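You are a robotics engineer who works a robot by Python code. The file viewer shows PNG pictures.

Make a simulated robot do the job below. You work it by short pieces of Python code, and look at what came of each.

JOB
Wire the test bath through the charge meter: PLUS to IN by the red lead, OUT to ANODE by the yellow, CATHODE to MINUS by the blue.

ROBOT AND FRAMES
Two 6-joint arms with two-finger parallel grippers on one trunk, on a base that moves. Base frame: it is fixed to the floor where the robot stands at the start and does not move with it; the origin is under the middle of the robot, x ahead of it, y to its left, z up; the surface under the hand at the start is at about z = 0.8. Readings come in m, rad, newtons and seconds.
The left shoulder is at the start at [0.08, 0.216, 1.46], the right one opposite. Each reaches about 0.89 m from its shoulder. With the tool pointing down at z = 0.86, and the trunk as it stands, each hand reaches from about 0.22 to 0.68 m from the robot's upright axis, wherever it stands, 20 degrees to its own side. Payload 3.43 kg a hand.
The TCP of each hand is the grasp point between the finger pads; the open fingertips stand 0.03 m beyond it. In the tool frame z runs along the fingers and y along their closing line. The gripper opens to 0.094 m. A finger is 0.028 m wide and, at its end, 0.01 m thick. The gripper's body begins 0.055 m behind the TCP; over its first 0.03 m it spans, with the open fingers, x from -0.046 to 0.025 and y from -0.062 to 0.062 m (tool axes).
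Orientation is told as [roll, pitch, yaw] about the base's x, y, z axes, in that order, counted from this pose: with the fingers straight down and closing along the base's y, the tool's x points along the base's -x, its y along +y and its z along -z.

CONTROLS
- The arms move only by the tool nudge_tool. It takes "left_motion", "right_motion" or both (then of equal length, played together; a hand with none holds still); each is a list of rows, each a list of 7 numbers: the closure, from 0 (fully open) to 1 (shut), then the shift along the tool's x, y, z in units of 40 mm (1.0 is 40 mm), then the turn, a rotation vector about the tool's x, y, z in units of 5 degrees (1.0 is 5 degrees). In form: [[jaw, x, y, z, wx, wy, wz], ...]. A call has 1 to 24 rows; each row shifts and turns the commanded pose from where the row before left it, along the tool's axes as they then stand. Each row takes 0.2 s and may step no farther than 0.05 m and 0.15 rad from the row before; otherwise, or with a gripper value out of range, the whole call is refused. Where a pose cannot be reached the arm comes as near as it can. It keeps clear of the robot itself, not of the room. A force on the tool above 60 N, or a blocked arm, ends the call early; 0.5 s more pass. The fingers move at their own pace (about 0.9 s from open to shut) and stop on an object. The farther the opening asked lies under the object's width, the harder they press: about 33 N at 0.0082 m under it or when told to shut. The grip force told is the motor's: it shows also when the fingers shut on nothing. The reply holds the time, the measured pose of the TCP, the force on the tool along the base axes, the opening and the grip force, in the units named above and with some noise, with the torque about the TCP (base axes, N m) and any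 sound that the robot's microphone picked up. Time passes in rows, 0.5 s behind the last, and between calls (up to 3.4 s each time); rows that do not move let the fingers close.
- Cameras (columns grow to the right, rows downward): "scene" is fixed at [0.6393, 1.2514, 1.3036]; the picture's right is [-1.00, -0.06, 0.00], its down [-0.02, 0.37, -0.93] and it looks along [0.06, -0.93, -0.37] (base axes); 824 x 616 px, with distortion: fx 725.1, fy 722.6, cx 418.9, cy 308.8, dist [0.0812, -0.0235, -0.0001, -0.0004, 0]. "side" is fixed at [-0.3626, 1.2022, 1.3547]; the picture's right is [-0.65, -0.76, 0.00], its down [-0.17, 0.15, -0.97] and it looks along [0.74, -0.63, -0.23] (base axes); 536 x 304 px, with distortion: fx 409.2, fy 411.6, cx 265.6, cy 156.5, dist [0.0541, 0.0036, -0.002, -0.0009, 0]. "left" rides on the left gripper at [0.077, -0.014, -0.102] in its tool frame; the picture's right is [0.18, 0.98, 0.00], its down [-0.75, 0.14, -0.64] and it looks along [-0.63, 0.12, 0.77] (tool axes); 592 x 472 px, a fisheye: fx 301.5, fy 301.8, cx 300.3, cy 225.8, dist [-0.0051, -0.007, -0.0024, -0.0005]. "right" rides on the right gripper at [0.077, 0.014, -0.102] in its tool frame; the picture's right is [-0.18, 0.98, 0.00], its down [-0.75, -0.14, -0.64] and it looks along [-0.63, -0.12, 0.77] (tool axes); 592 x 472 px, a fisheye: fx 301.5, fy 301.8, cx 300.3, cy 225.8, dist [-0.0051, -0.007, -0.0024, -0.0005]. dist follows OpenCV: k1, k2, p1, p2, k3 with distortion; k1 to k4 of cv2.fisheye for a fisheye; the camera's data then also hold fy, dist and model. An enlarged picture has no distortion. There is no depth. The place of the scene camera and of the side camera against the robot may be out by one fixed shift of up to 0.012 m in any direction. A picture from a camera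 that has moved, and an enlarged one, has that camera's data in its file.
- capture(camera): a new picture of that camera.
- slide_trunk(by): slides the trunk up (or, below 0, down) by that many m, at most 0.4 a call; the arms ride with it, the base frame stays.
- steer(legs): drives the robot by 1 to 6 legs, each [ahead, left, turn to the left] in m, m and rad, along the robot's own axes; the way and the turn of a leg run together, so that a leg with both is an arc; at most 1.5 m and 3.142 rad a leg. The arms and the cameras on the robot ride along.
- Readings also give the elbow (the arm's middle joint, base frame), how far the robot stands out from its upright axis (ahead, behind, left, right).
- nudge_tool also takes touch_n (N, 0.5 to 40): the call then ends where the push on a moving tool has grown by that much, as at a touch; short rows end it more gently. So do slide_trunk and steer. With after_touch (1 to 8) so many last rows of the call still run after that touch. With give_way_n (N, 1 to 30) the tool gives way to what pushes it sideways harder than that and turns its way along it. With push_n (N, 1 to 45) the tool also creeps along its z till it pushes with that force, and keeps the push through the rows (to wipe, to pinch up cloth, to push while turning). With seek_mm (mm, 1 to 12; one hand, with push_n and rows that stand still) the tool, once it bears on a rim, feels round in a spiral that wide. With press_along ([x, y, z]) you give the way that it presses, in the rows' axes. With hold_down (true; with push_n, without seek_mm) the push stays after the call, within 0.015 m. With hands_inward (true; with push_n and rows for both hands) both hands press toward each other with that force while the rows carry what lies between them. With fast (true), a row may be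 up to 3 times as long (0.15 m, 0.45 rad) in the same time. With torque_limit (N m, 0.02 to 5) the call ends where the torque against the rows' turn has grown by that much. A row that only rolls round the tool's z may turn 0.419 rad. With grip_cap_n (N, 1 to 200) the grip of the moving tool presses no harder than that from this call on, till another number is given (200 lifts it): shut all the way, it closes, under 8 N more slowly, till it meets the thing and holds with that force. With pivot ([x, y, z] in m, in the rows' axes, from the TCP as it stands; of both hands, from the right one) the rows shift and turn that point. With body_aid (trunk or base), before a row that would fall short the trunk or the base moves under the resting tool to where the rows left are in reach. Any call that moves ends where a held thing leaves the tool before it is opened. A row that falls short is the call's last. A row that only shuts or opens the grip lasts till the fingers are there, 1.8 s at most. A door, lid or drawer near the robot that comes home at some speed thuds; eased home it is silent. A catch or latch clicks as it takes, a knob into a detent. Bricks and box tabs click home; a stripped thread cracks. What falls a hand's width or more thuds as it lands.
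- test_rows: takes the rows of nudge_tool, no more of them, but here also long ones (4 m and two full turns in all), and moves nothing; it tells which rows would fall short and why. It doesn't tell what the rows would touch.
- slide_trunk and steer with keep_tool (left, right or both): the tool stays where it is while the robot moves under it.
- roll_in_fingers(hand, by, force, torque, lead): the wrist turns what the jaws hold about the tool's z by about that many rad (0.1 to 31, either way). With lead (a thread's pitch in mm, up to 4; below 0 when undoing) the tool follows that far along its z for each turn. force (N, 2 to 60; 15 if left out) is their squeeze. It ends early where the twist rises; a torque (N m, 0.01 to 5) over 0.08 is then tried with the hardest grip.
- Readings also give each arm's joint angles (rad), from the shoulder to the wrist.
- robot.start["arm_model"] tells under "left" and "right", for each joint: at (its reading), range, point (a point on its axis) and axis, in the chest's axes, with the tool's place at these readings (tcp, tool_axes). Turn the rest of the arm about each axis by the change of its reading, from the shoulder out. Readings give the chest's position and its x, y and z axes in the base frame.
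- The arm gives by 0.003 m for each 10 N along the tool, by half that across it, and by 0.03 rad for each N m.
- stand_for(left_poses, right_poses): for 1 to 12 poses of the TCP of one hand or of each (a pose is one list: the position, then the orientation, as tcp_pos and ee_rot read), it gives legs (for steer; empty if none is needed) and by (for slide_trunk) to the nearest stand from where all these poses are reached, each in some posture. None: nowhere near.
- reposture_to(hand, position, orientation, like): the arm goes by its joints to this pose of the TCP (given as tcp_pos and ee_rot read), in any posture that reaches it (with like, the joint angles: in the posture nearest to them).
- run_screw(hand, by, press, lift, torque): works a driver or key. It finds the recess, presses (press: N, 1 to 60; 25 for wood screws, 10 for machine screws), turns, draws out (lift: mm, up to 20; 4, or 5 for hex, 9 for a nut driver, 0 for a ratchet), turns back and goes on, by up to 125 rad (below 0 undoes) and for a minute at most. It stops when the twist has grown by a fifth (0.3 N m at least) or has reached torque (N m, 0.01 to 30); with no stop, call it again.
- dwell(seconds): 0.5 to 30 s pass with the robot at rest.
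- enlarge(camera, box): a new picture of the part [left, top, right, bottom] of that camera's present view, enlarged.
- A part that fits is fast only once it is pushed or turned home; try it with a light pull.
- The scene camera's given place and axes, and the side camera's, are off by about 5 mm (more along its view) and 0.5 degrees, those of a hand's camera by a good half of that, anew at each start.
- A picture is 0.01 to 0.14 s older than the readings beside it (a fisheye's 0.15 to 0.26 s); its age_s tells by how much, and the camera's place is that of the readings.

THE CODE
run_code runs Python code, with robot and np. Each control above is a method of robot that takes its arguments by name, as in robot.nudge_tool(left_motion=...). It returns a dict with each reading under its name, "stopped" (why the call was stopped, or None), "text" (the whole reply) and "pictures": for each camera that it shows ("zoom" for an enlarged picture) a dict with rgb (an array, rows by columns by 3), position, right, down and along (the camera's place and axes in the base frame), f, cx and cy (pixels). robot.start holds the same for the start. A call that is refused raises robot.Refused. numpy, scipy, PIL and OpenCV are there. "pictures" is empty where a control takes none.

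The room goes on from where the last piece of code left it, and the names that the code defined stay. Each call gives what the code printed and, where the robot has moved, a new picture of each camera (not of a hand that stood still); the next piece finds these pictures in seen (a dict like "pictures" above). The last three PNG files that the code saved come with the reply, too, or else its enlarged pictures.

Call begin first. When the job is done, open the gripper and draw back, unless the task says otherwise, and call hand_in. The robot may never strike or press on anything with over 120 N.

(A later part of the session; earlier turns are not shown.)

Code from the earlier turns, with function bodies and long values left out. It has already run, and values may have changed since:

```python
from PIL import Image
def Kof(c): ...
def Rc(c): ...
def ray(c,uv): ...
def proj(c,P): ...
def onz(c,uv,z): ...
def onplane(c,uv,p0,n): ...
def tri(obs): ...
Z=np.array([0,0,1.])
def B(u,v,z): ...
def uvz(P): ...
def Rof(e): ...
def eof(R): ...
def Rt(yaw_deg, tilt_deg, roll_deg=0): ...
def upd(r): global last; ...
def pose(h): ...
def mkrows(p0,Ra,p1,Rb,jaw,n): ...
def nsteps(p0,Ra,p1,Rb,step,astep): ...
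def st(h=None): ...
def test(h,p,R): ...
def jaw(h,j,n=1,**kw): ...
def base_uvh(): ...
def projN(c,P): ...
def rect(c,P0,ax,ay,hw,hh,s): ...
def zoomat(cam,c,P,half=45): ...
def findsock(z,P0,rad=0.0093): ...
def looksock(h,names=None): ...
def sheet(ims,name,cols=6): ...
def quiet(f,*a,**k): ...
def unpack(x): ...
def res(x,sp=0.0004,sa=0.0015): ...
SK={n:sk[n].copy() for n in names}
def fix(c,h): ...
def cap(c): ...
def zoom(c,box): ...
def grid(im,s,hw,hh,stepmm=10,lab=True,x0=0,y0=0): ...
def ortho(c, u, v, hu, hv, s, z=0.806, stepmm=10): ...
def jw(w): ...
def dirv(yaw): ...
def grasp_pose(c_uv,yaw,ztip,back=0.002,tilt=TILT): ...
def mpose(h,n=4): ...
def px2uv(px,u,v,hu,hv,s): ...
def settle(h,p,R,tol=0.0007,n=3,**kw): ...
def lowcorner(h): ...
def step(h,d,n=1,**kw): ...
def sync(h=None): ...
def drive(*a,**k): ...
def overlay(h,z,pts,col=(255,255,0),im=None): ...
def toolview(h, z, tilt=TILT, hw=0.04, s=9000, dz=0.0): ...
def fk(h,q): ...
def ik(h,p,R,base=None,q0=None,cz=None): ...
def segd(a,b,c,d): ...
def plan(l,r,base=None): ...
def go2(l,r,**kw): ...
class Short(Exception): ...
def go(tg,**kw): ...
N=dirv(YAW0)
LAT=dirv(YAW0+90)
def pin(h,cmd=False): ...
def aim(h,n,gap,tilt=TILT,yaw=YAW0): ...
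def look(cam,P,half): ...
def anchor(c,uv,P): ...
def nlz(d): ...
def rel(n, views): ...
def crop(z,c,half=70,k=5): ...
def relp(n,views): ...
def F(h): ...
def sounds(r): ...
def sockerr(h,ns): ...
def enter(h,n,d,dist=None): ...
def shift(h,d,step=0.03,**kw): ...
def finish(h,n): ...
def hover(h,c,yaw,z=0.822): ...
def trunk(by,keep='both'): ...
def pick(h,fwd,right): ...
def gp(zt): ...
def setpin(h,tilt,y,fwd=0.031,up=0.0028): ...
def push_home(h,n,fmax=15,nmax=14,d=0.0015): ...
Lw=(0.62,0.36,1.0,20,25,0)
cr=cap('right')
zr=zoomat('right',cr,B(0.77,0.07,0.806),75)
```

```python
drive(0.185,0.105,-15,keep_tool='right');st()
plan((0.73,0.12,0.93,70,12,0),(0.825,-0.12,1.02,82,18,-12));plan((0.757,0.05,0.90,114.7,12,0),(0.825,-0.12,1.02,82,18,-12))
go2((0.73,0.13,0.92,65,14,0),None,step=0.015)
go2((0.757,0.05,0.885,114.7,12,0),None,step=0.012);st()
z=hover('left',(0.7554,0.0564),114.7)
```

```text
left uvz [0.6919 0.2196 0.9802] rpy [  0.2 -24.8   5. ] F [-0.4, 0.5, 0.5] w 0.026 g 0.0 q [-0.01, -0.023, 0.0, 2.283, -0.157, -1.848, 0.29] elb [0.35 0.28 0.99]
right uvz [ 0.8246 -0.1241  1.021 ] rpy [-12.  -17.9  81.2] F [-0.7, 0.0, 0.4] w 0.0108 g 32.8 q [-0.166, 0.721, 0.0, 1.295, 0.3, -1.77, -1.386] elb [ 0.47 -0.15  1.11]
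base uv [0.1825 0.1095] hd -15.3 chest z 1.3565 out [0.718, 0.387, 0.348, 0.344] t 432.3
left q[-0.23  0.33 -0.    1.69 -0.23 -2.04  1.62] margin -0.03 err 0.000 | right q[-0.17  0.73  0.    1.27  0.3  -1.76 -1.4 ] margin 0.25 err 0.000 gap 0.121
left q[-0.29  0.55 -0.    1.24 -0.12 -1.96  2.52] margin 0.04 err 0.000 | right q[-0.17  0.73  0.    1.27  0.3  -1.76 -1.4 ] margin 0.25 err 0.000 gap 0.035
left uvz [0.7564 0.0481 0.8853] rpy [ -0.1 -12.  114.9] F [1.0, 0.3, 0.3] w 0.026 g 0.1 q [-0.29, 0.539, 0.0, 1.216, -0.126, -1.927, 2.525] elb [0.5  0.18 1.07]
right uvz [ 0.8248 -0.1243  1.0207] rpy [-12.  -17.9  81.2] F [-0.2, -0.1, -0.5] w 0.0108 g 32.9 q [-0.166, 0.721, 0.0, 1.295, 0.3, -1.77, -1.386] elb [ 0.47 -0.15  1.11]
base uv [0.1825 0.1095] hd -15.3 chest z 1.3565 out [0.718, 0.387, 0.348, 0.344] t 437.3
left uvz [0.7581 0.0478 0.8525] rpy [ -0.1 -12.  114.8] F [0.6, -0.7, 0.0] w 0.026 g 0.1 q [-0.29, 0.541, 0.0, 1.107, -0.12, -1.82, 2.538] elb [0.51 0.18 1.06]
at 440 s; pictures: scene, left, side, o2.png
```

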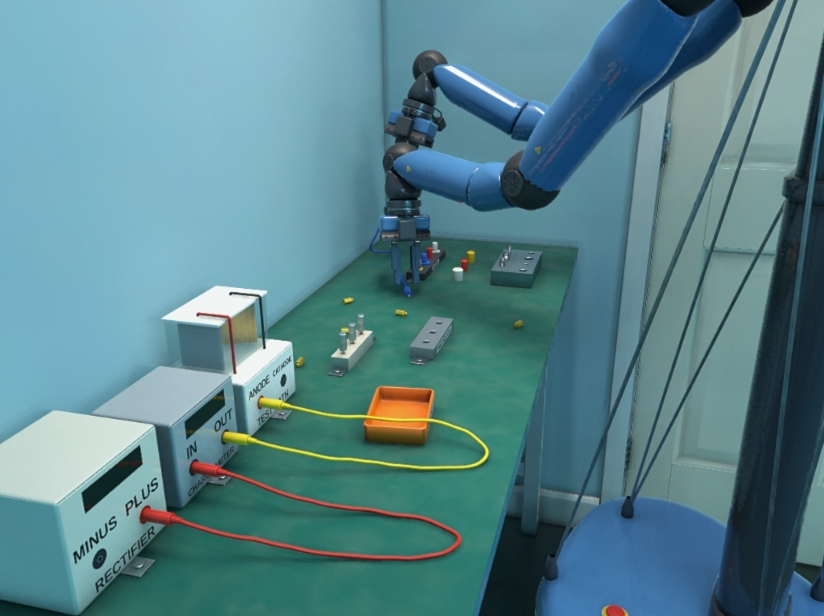

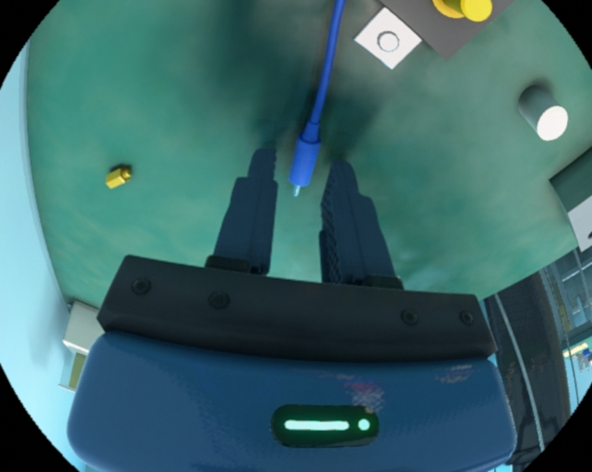

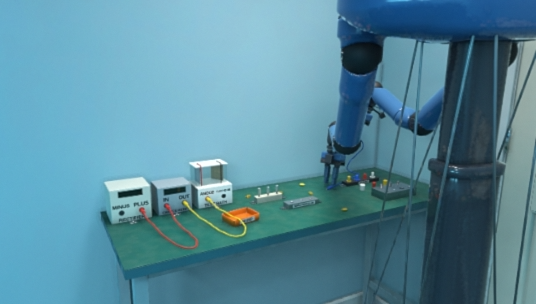

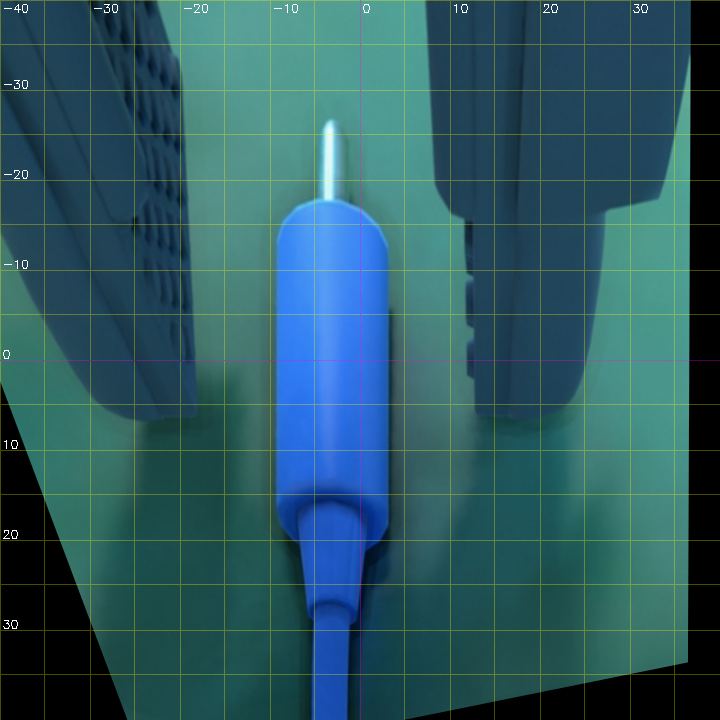

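```python
ok=pick('left',-0.001,-0.0025)
rq=(0.825,-0.124,1.021,81,18,-12)
```

```text
STOP: stopped in row 21 (left hand): the force on the tool changed by as much as was asked; the commanded pose now lies on the row's line, as far along as the tool got
low [0.7593 0.0395 0.8001] [0.3 0.4 0.8]
left uvz [0.7573 0.0467 0.8476] rpy [  0.  -12.  114.8] F [0.3, 0.1, 0.1] w 0.0106 g 33.1 q [-0.295, 0.539, 0.0, 1.101, -0.119, -1.813, 2.543] elb [0.5  0.17 1.06]
at 449 s; pictures: scene, left, side, 732_zoom.png, 737_zoom.png
```

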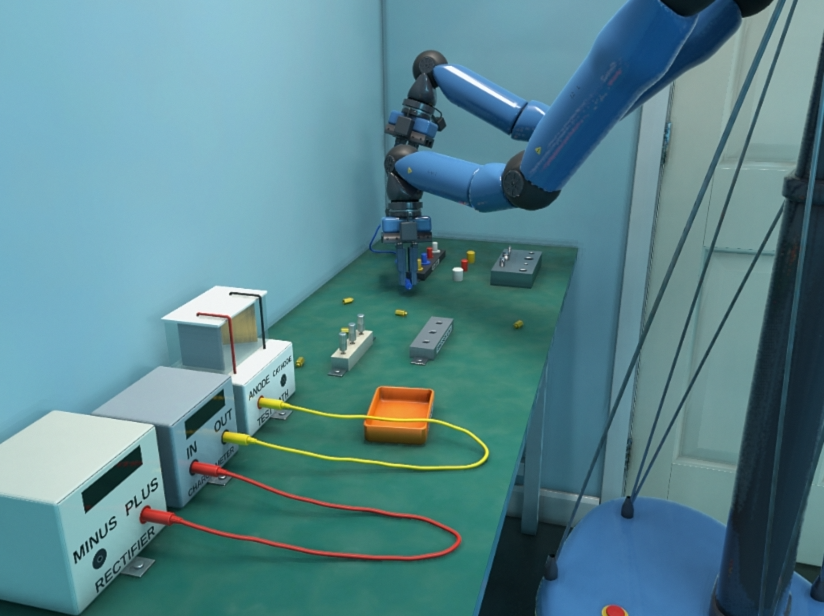

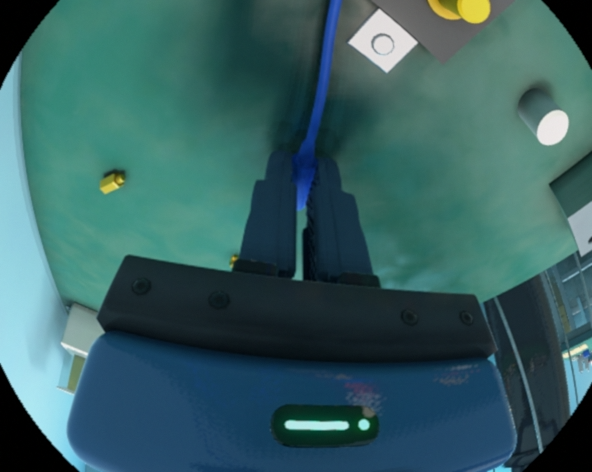

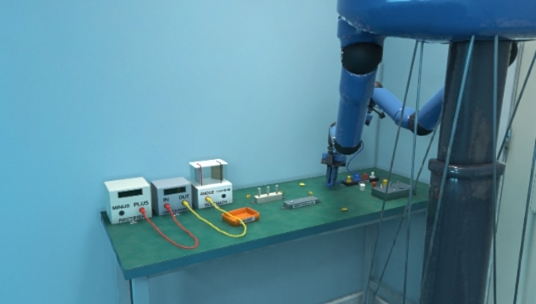

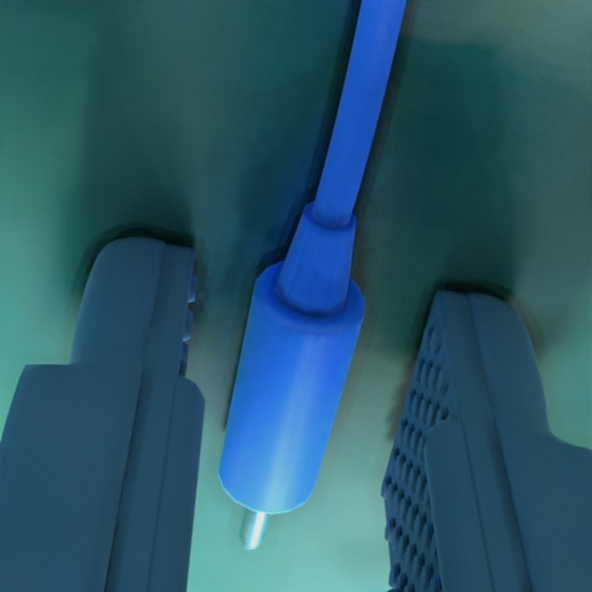

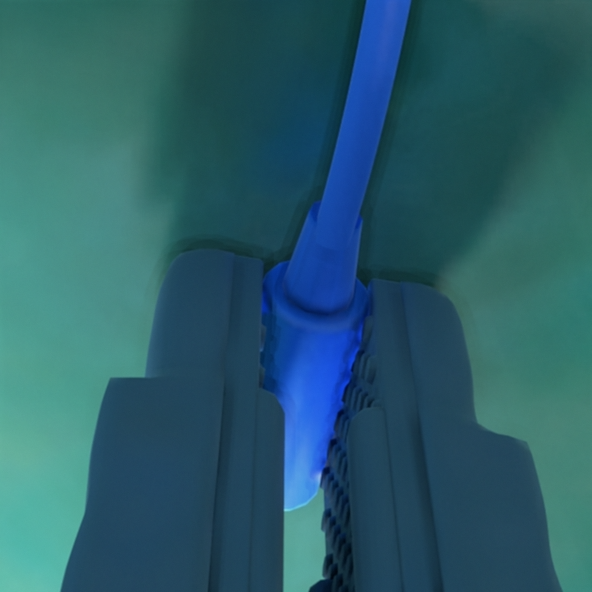

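```python
go2((0.785,0.06,0.90,108,14,-6),None,step=0.006,astep=0.04)
trunk(0.05)
l,r=(0.81,0.095,1.0,90,16,-14),(0.83,-0.13,1.05,70,20,-12);plan(l,r)
go2(l,r,step=0.007,astep=0.04);zoom('scene',[320,150,500,305])
trunk(0.09,keep=None);st();zoom('scene',[320,150,500,305])
for l,r in [((0.78,0.13,1.15,45,28,-10),(0.79,-0.11,1.16,40,30,-5)),((0.70,0.17,1.17,0,35,0),(0.70,-0.09,1.17,0,35,0))]: plan(l,r)
```

```text
left q[-0.26  0.5  -0.    1.47 -0.38 -1.86  1.93] margin 0.14 err 0.000 | right q[-0.16  0.69  0.    1.28  0.28 -1.67 -1.22] margin 0.34 err 0.000 gap 0.073
left uvz [0.8098 0.096  1.0911] rpy [-14.  -16.   90.5] F [0.9, 0.2, 0.5] w 0.0106 g 32.8 q [-0.255, 0.483, 0.0, 1.485, -0.379, -1.868, 1.934] elb [0.5  0.2  1.19]
right uvz [ 0.8299 -0.1293  1.1398] rpy [-11.9 -20.1  69.9] F [0.2, 0.0, 0.8] w 0.0108 g 32.4 q [-0.166, 0.679, 0.0, 1.292, 0.279, -1.669, -1.211] elb [ 0.46 -0.15  1.24]
base uv [0.1824 0.1094] hd -15.3 chest z 1.4963 out [0.72, 0.387, 0.348, 0.344] t 459.1
left q[-0.24  0.33 -0.    1.9  -0.43 -1.87  1.05] margin 0.14 err 0.000 | right q[-0.18  0.52  0.    1.62  0.3  -1.68 -0.66] margin 0.33 err 0.000 gap 0.096
left q[-0.18  0.03 -0.    2.34 -0.26 -1.8   0.31] margin 0.21 err 0.000 | right q[-0.34  0.24 -0.    2.07 -0.04 -1.7   0.06] margin 0.31 err 0.000 gap 0.110
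at 459 s; pictures: scene, right, left, side, 743_zoom.png, 746_zoom.png
```

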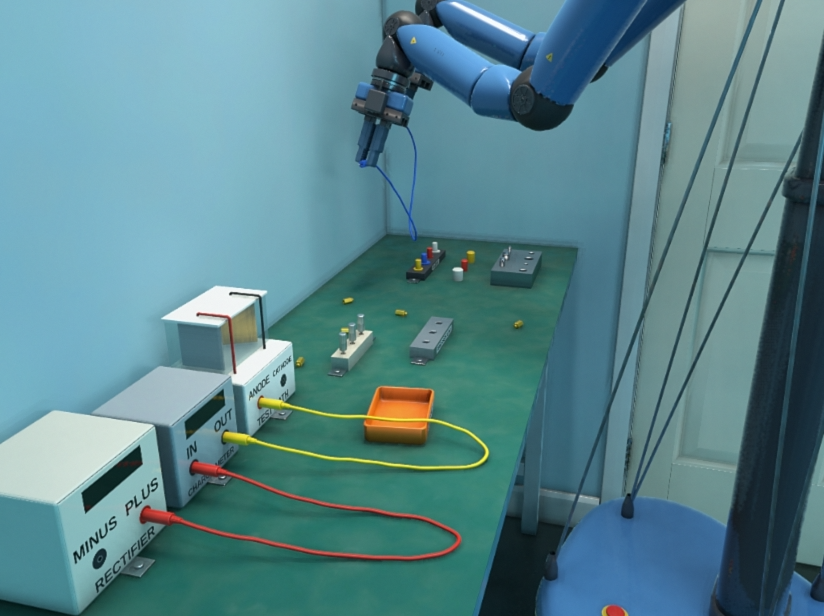

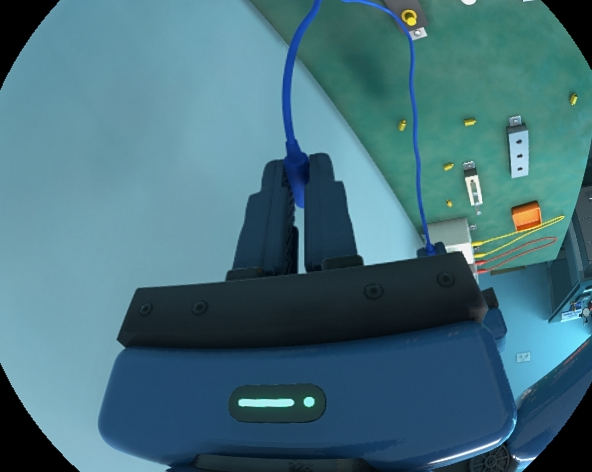

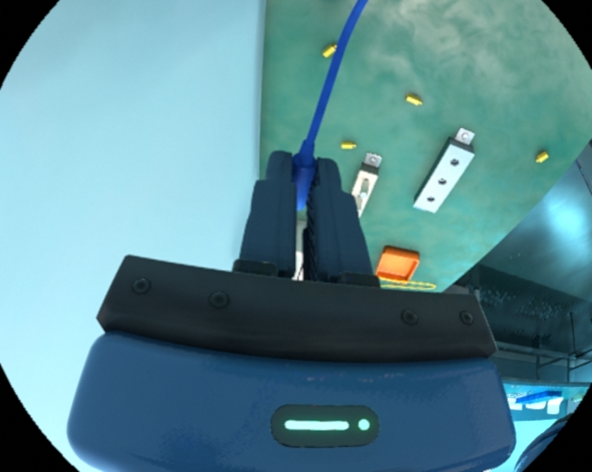

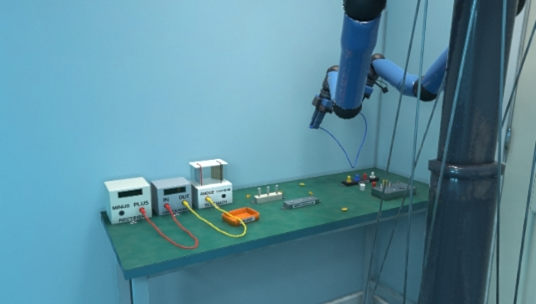

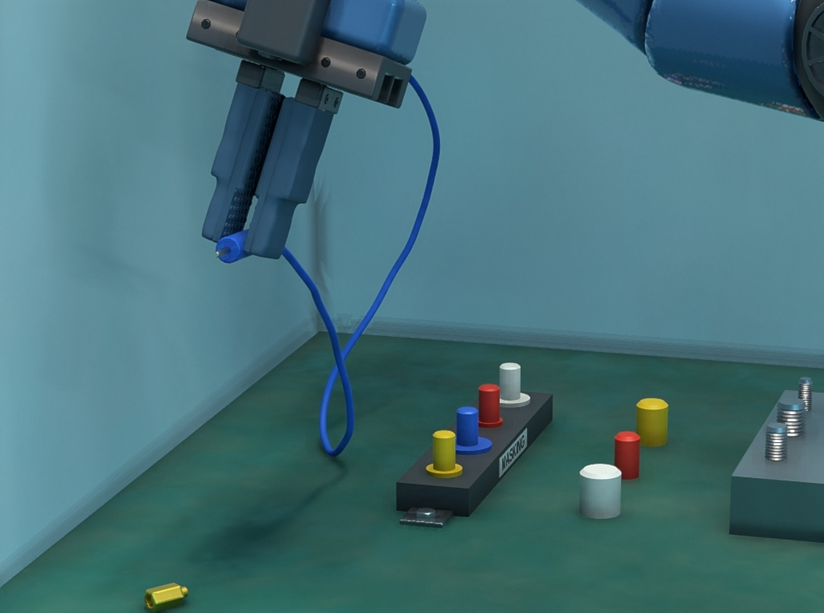

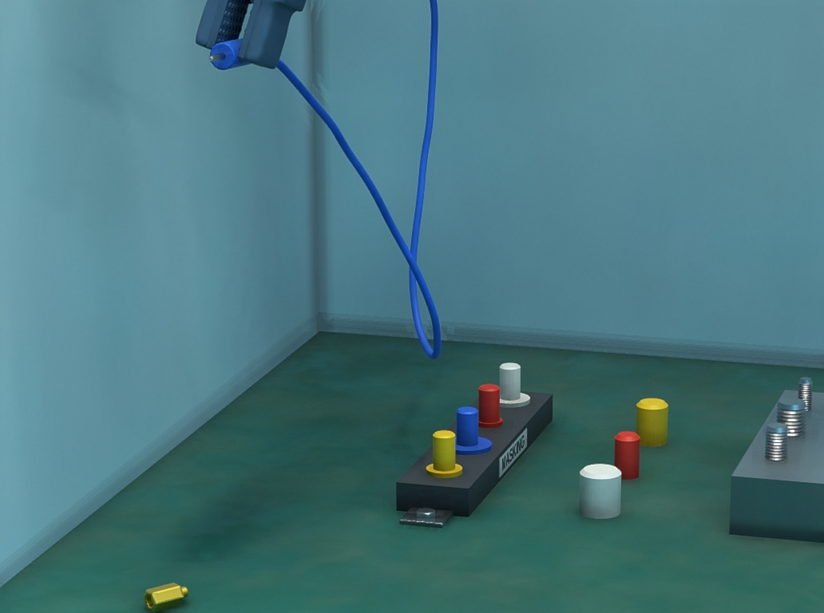

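```python
for l,r in [((0.78,0.13,1.15,45,28,-10),(0.79,-0.11,1.16,40,30,-5)),((0.70,0.19,1.17,0,35,0),(0.70,-0.09,1.17,0,35,0))]:
    go2(l,r,step=0.01,astep=0.05)
drive(0.18,0.11,0,keep_tool='both')
go2((0.69,0.28,1.15,0,35,0),(0.69,-0.06,1.15,0,35,0),step=0.01,astep=0.05);st()
drive(0.17,0.72,0);st()
```

```text
left uvz [0.6911 0.2809 1.1501] rpy [  0.3 -35.1  -0.2] F [0.2, 0.9, -0.1] w 0.0106 g 33.0 q [-0.14, 0.04, 0.0, 2.253, -0.08, -1.684, 0.098] elb [0.31 0.32 1.13]
right uvz [ 0.6909 -0.0591  1.151 ] rpy [ -0.1 -35.   -0.1] F [-0.1, 0.3, -0.3] w 0.0108 g 32.4 q [-0.154, 0.037, 0.0, 2.257, -0.093, -1.689, 0.12] elb [ 0.31 -0.1   1.13]
base uv [0.1835 0.1094] hd 0.5 chest z 1.497 out [0.538, 0.392, 0.374, 0.37] t 472.7
left uvz [0.6744 0.8841 1.1502] rpy [  0.3 -35.    0.4] F [-0.5, -0.1, -0.1] w 0.0106 g 33.2 q [-0.141, 0.037, 0.0, 2.253, -0.082, -1.684, 0.099] elb [0.29 0.92 1.14]
right uvz [0.6776 0.545  1.1498] rpy [  0.1 -34.9   0.6] F [-0.2, -0.1, 0.0] w 0.0108 g 32.5 q [-0.155, 0.037, 0.0, 2.257, -0.093, -1.689, 0.12] elb [0.3  0.5  1.13]
base uv [0.1666 0.706 ] hd 1.0 chest z 1.4963 out [0.537, 0.392, 0.357, 0.314] t 477.6
at 478 s; pictures: scene, right, left, side
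```

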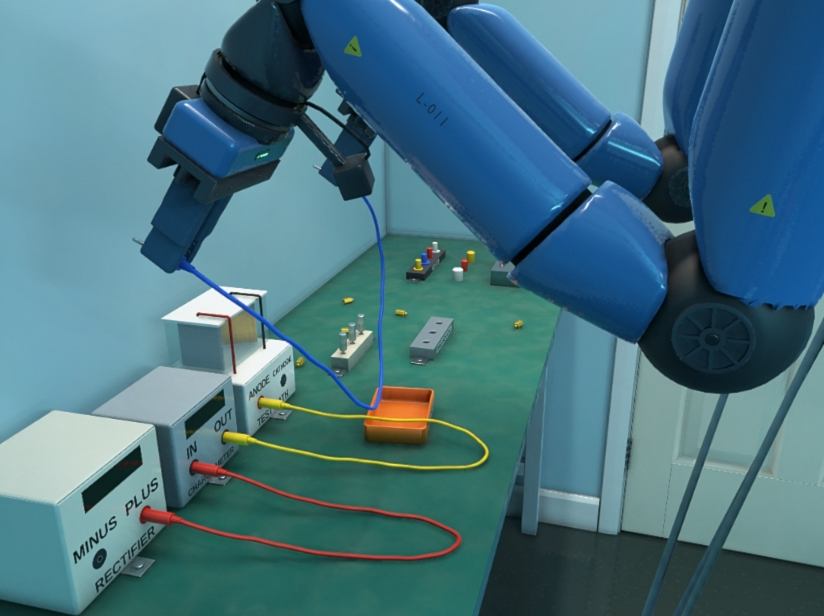

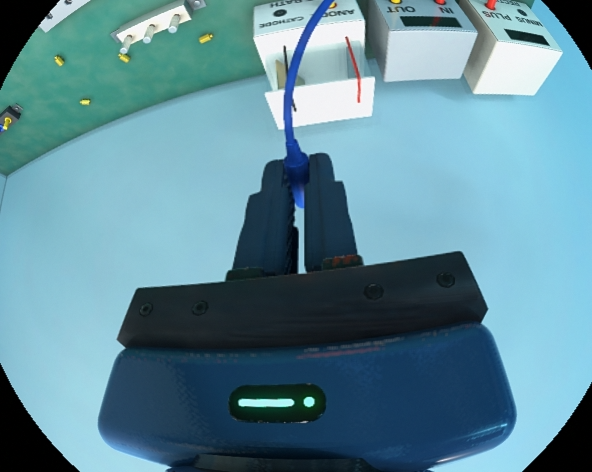

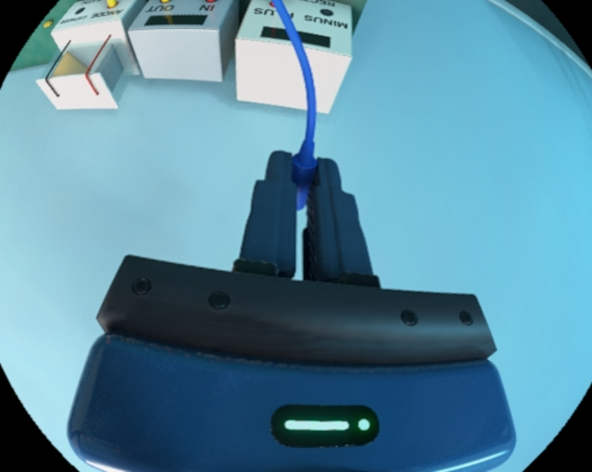

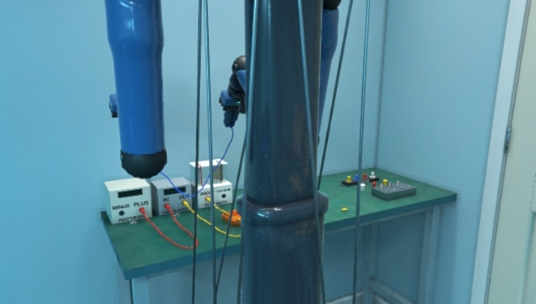

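```python
setpin('left',12,-0.0008,0.0305,0.0025);setpin('right',12,-0.0005,0.0305,0.003)
go2((0.67,0.86,1.12,0,32,0),(0.67,0.55,1.12,0,32,0),step=0.01,astep=0.05)
trunk(-0.06,keep=None)
OBS_HI=(0.725,0.79,0.945,-25,15,0)
stages=[((0.69,0.83,1.0,-8,22,0),(0.69,0.54,0.98,0,20,0)),(OBS_HI,(0.72,0.533,0.90,0.4,12,0))]
for l,r in stages: plan(l,r)
for l,r in stages:
    rr=go2(l,r,step=0.007,astep=0.04)
    if rr['stopped']: break
go({'right':aim('right','CATH',0.007)},step=0.003);upd(robot.dwell(seconds=0.5));st();print(nlz(pin('right')-SK['CATH']))
P=SK['CATH']-N*0.02
za=look('left',P,45);zc=look('scene',P,45)
for z in (za,zc): print(uvz(z['position']),proj(z,SK['CATH']),proj(z,pin('right')))
```

```text
left q[-0.24  0.12  0.    1.91 -0.03 -1.65  0.07] margin 0.36 err 0.000 | right q[-0.11  0.08  0.    1.9  -0.04 -1.63  0.12] margin 0.37 err 0.000 gap 0.146
left q[-0.27  0.27 -0.    1.56  0.05 -1.57 -0.18] margin 0.44 err 0.000 | right q[-0.08  0.2   0.    1.51 -0.02 -1.51  0.09] margin 0.50 err 0.000 gap 0.126
left uvz [0.7258 0.7899 0.9464] rpy [ -0.1 -15.2 -24.9] F [-0.4, -0.4, -0.2] w 0.0106 g 33.2 q [-0.264, 0.258, 0.0, 1.576, 0.051, -1.573, -0.182] elb [0.37 0.89 1.09]
right uvz [0.741  0.5333 0.864 ] rpy [  0.4 -12.1   0.2] F [-0.6, 0.1, -0.2] w 0.0108 g 32.8 q [-0.075, 0.267, 0.0, 1.312, -0.009, -1.372, 0.087] elb [0.38 0.5  1.1 ]
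base uv [0.1666 0.706 ] hd 1.0 chest z 1.4381 out [0.604, 0.392, 0.356, 0.314] t 490.6
[-8.1  0.9  1. ]
[0.6272 0.8181 1.0246] [415.7604 371.7431] [392.0022 355.1606]
[0.3509 1.3607 1.3036] [321.7706 291.8174] [355.1956 294.341 ]
at 491 s; pictures: scene, right, left, side, 764_zoom.png, 766_zoom.png
```

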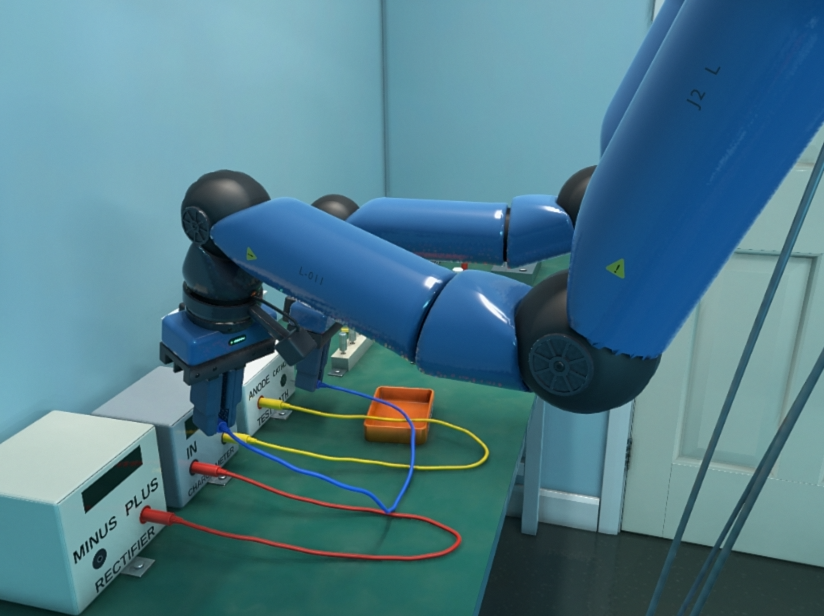

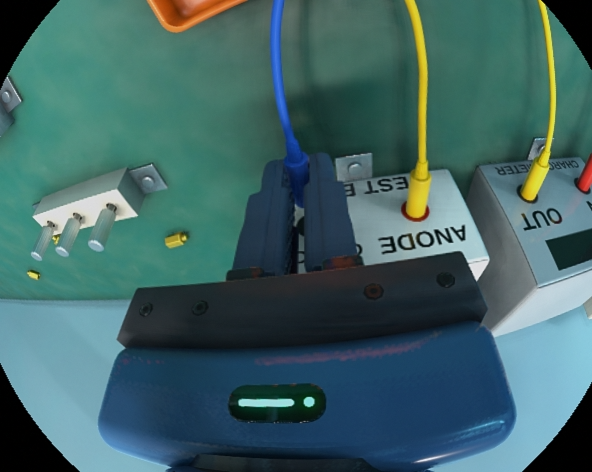

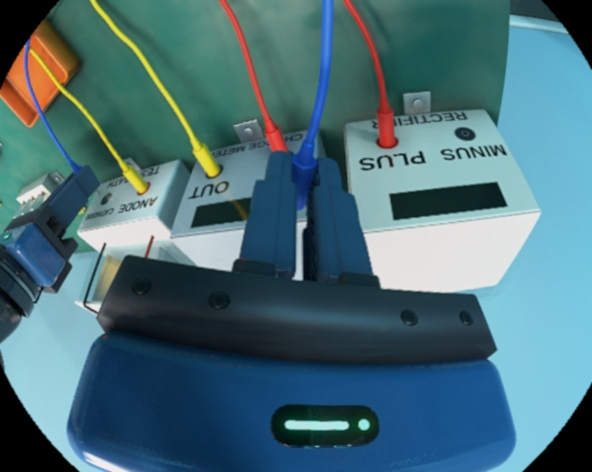

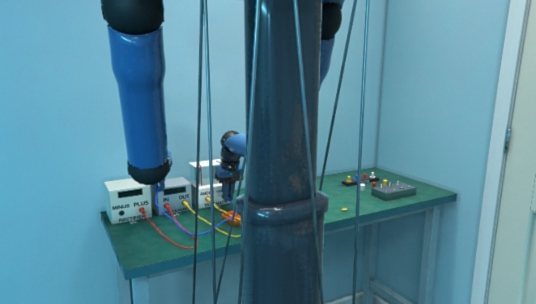

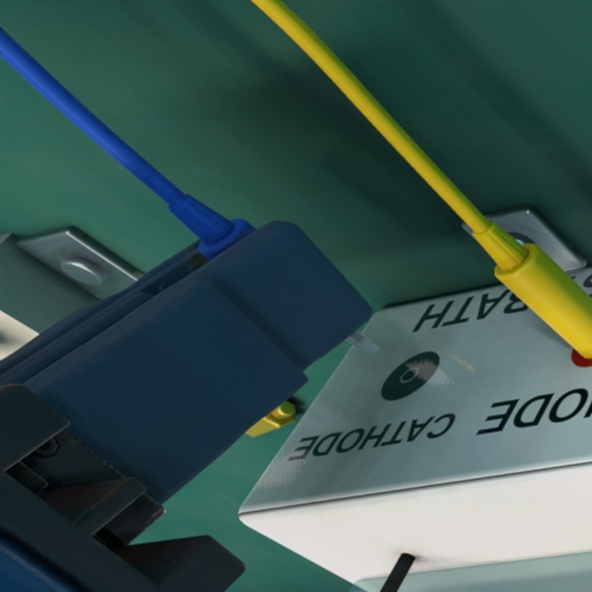

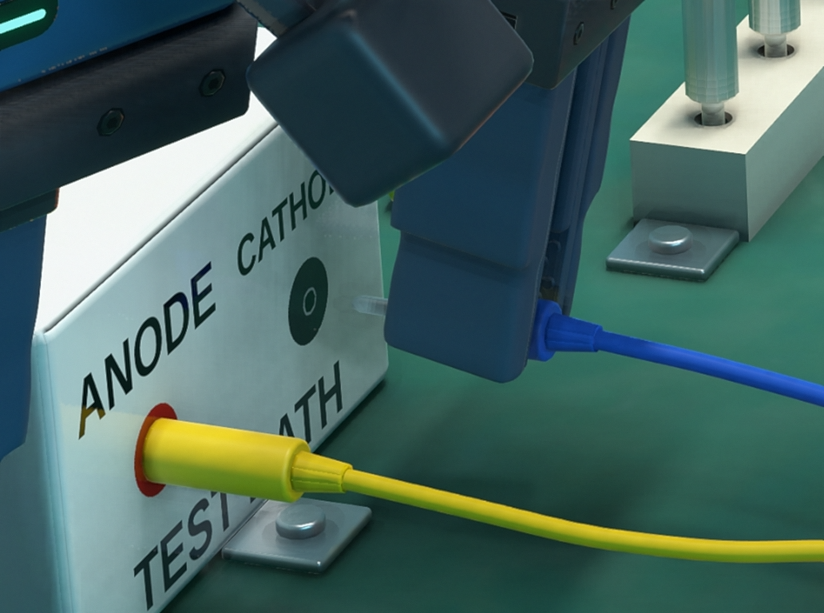

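```python
OBS_LO=(0.705,0.775,0.915,-30,40,0)
go2(OBS_LO,None,step=0.008,astep=0.05);upd(robot.dwell(seconds=0.5))
zb=look('left',P,45);print(uvz(zb['position']),proj(zb,SK['CATH']),proj(zb,pin('right')))
Image.fromarray(zb['rgb']).save('z.png')
s=proj(zb,SK['CATH'])
sheet([crop(za,(390,360),50,6),crop(zc,(340,300),50,6),crop(zb,(int(s[0])-20,int(s[1])-8),50,6)],'c.png')
```

```text
[0.5885 0.8252 0.9436] [418.6289 364.9548] [390.5062 354.9894]
at 493 s; pictures: scene, left, side, z.png, c.png
```

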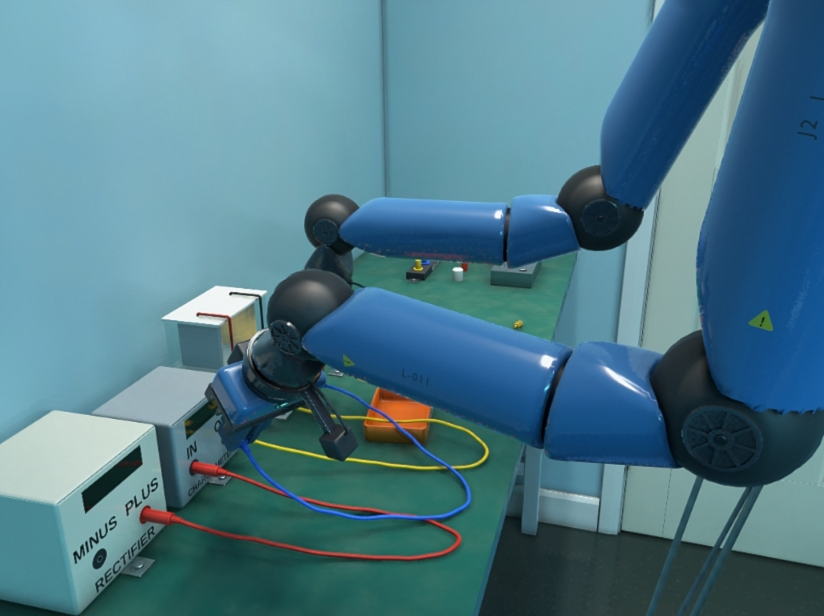

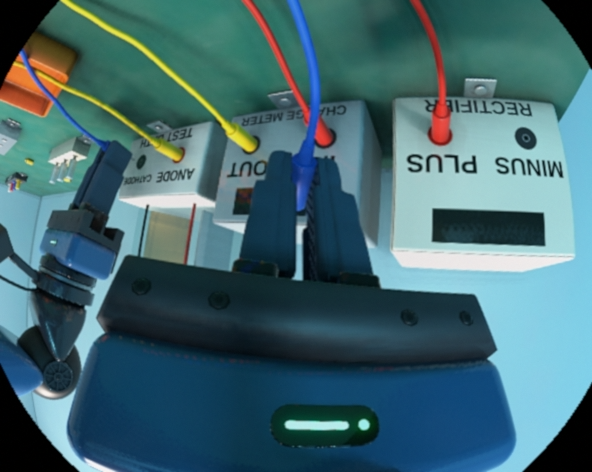

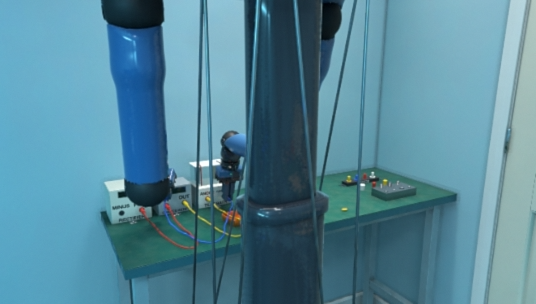

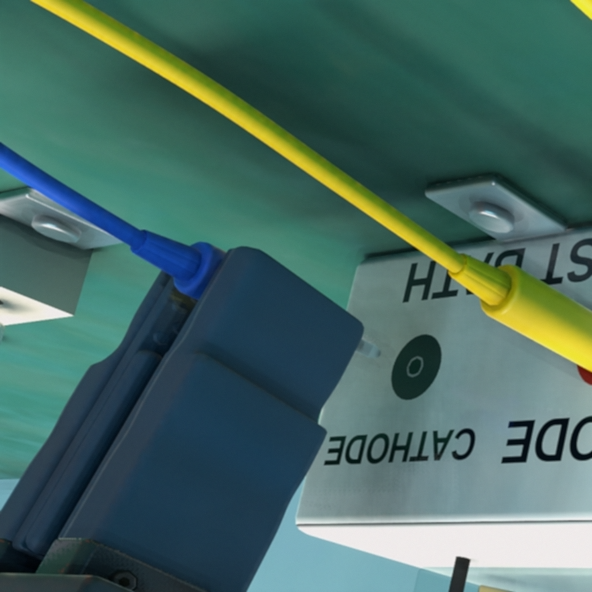

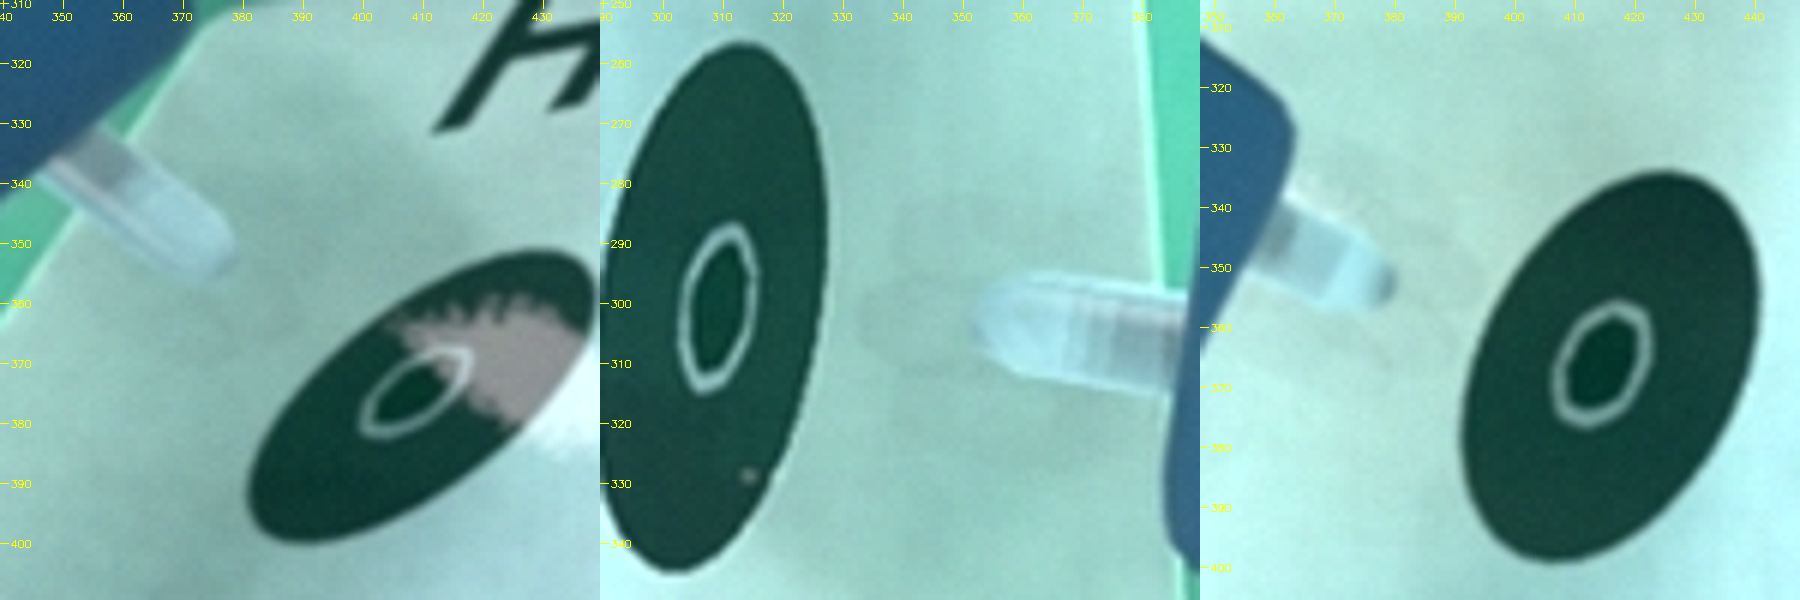

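```python
a,b=rel('CATH',[(za,(409,375),(372,349.5),(180,202)),(zc,(309,300.8),(361,303.5),(598,337)),(zb,(414.5,366.2),(373.3,351),(140,241))])
d=a-SK['CATH']
shift('right',-LAT*(d@LAT)-Z*d[2]+N*(-0.0055-d@N),step=0.002);upd(robot.dwell(seconds=0.5));print(nlz(pin('right')-SK['CATH']))
zb=look('left',P,45)
go2(OBS_HI,None,step=0.008,astep=0.05);upd(robot.dwell(seconds=0.5))
za=look('left',P,45);zc=look('scene',P,45)
sheet([crop(za,(400,365),50,6),crop(zc,(325,300),50,6),crop(zb,(405,360),50,6)],'c.png')
```

```text
ball [-12.4   1.6   1.6] [0.05 0.28 0.24] boot [-63.7  -0.3   0.2] [0.48 0.58 0.18] len 51.4 yaw 2.0 pitch 1.6
[-1.3  1.4 -1.5]
at 498 s; pictures: scene, right, left, side, c.png
```

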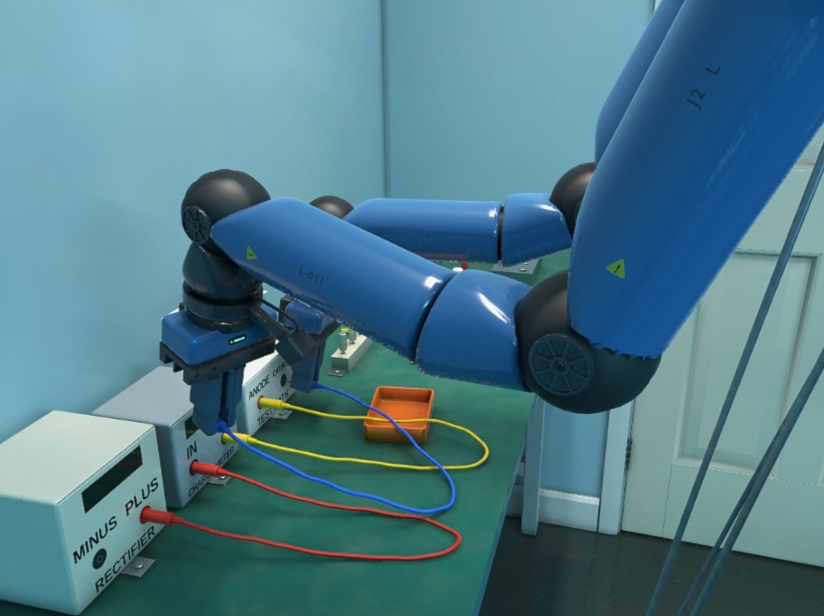

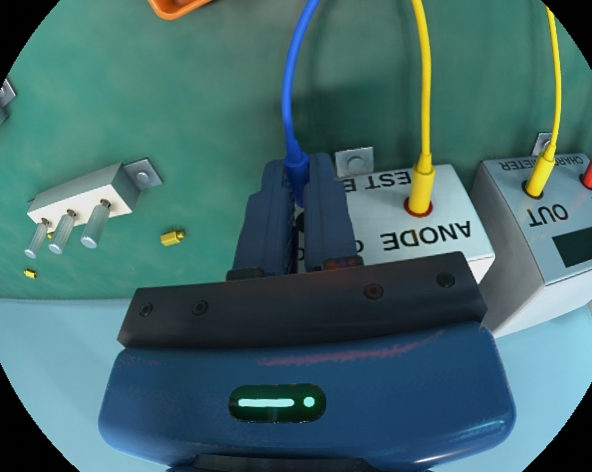

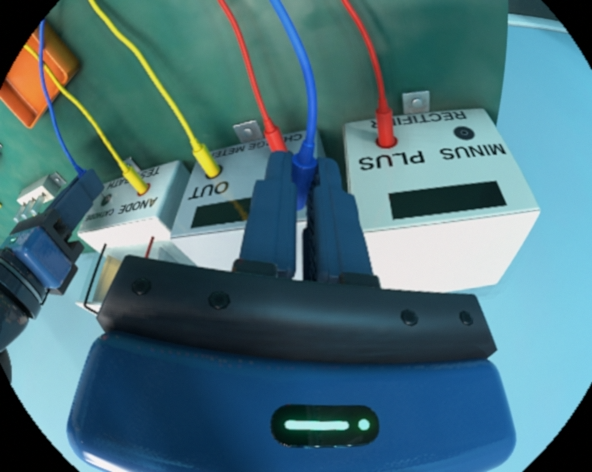

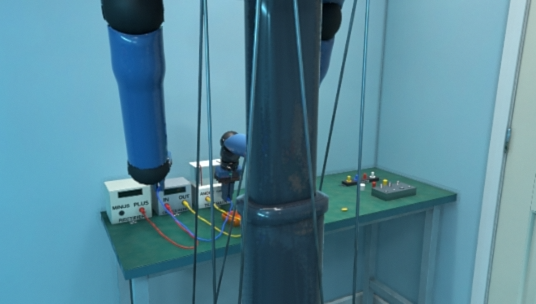

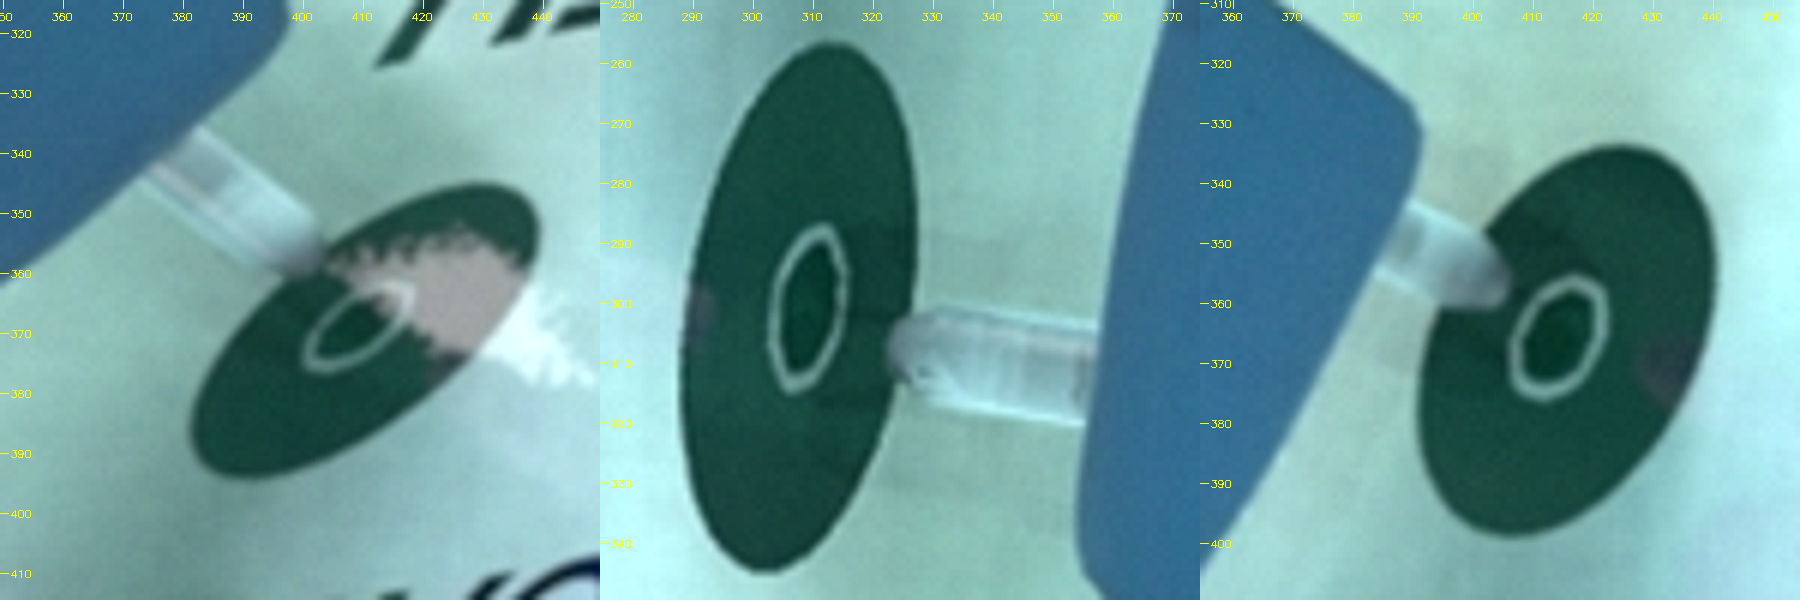

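```python
d=relp('CATH',[(za,(409.3,369),(397.3,353.8)),(zc,(309,300.8),(331,308.7)),(zb,(414.3,365.8),(399.5,354.5))])
if abs(d@LAT)<0.002 and abs(d[2])<0.002:
    enter('right','CATH',d)
    if (pin('right')-SK['CATH'])@N>0.005: print(push_home('right','CATH'))
za=look('scene',P,45)
```

```text
ball [-5.7  1.7 -0.4] [0.08 0.17 0.14]
[ 2.7 -1.9  0.2] [-0.7 -0.7  0.1] [-0.03, -0.02, 0.0] []
[ 3.  -0.4 -0.7] [-2.8  0.5 -0.5] [0.07, 0.04, 0.0] []
[ 8.4  1.3 -0.6] [-3.5  3.   0.7] [0.09, 0.03, 0.09] []
[ 9.1  0.7 -0.9] [-2.3  3.1  0.5] [0.07, 0.06, 0.13] []
[10.7 -0.3 -1.1] [-4.8  2.8  0.4] [0.08, 0.06, 0.06] 0.0108 []
[11.  -0.3 -1.1] [-5.1  2.8  0.2] [0.11, 0.1, 0.07] 0.0108 []
[12.2  0.6 -1.5] [-8.6  4.   3.7] [0.1, 0.12, 0.1] 0.0108 []
[12.5  0.6 -1.5] [-8.7  4.1  3.6] [0.13, 0.09, 0.09] 0.0108 []
[13.  -0.1 -1.4] [-11.3   4.1   2.8] [0.11, 0.19, 0.11] 0.0108 []
[16.2  0.8 -1.2] [-9.2  3.9  2.6] [0.15, 0.12, 0.14] 0.0108 ['heard: snap']
[17.4 -1.  -1.5] [-8.7  4.2  3.6] [0.11, 0.11, 0.08] 0.0108 []
[17.5 -1.  -1.5] [-10.6   3.9   3.9] [0.1, 0.19, 0.11] 0.0108 []
[17.5 -1.  -1.6] [-15.6   5.1   5.3] [0.18, 0.21, 0.06] 0.0108 []
True
at 507 s; pictures: scene, right, side, 799_zoom.png
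```

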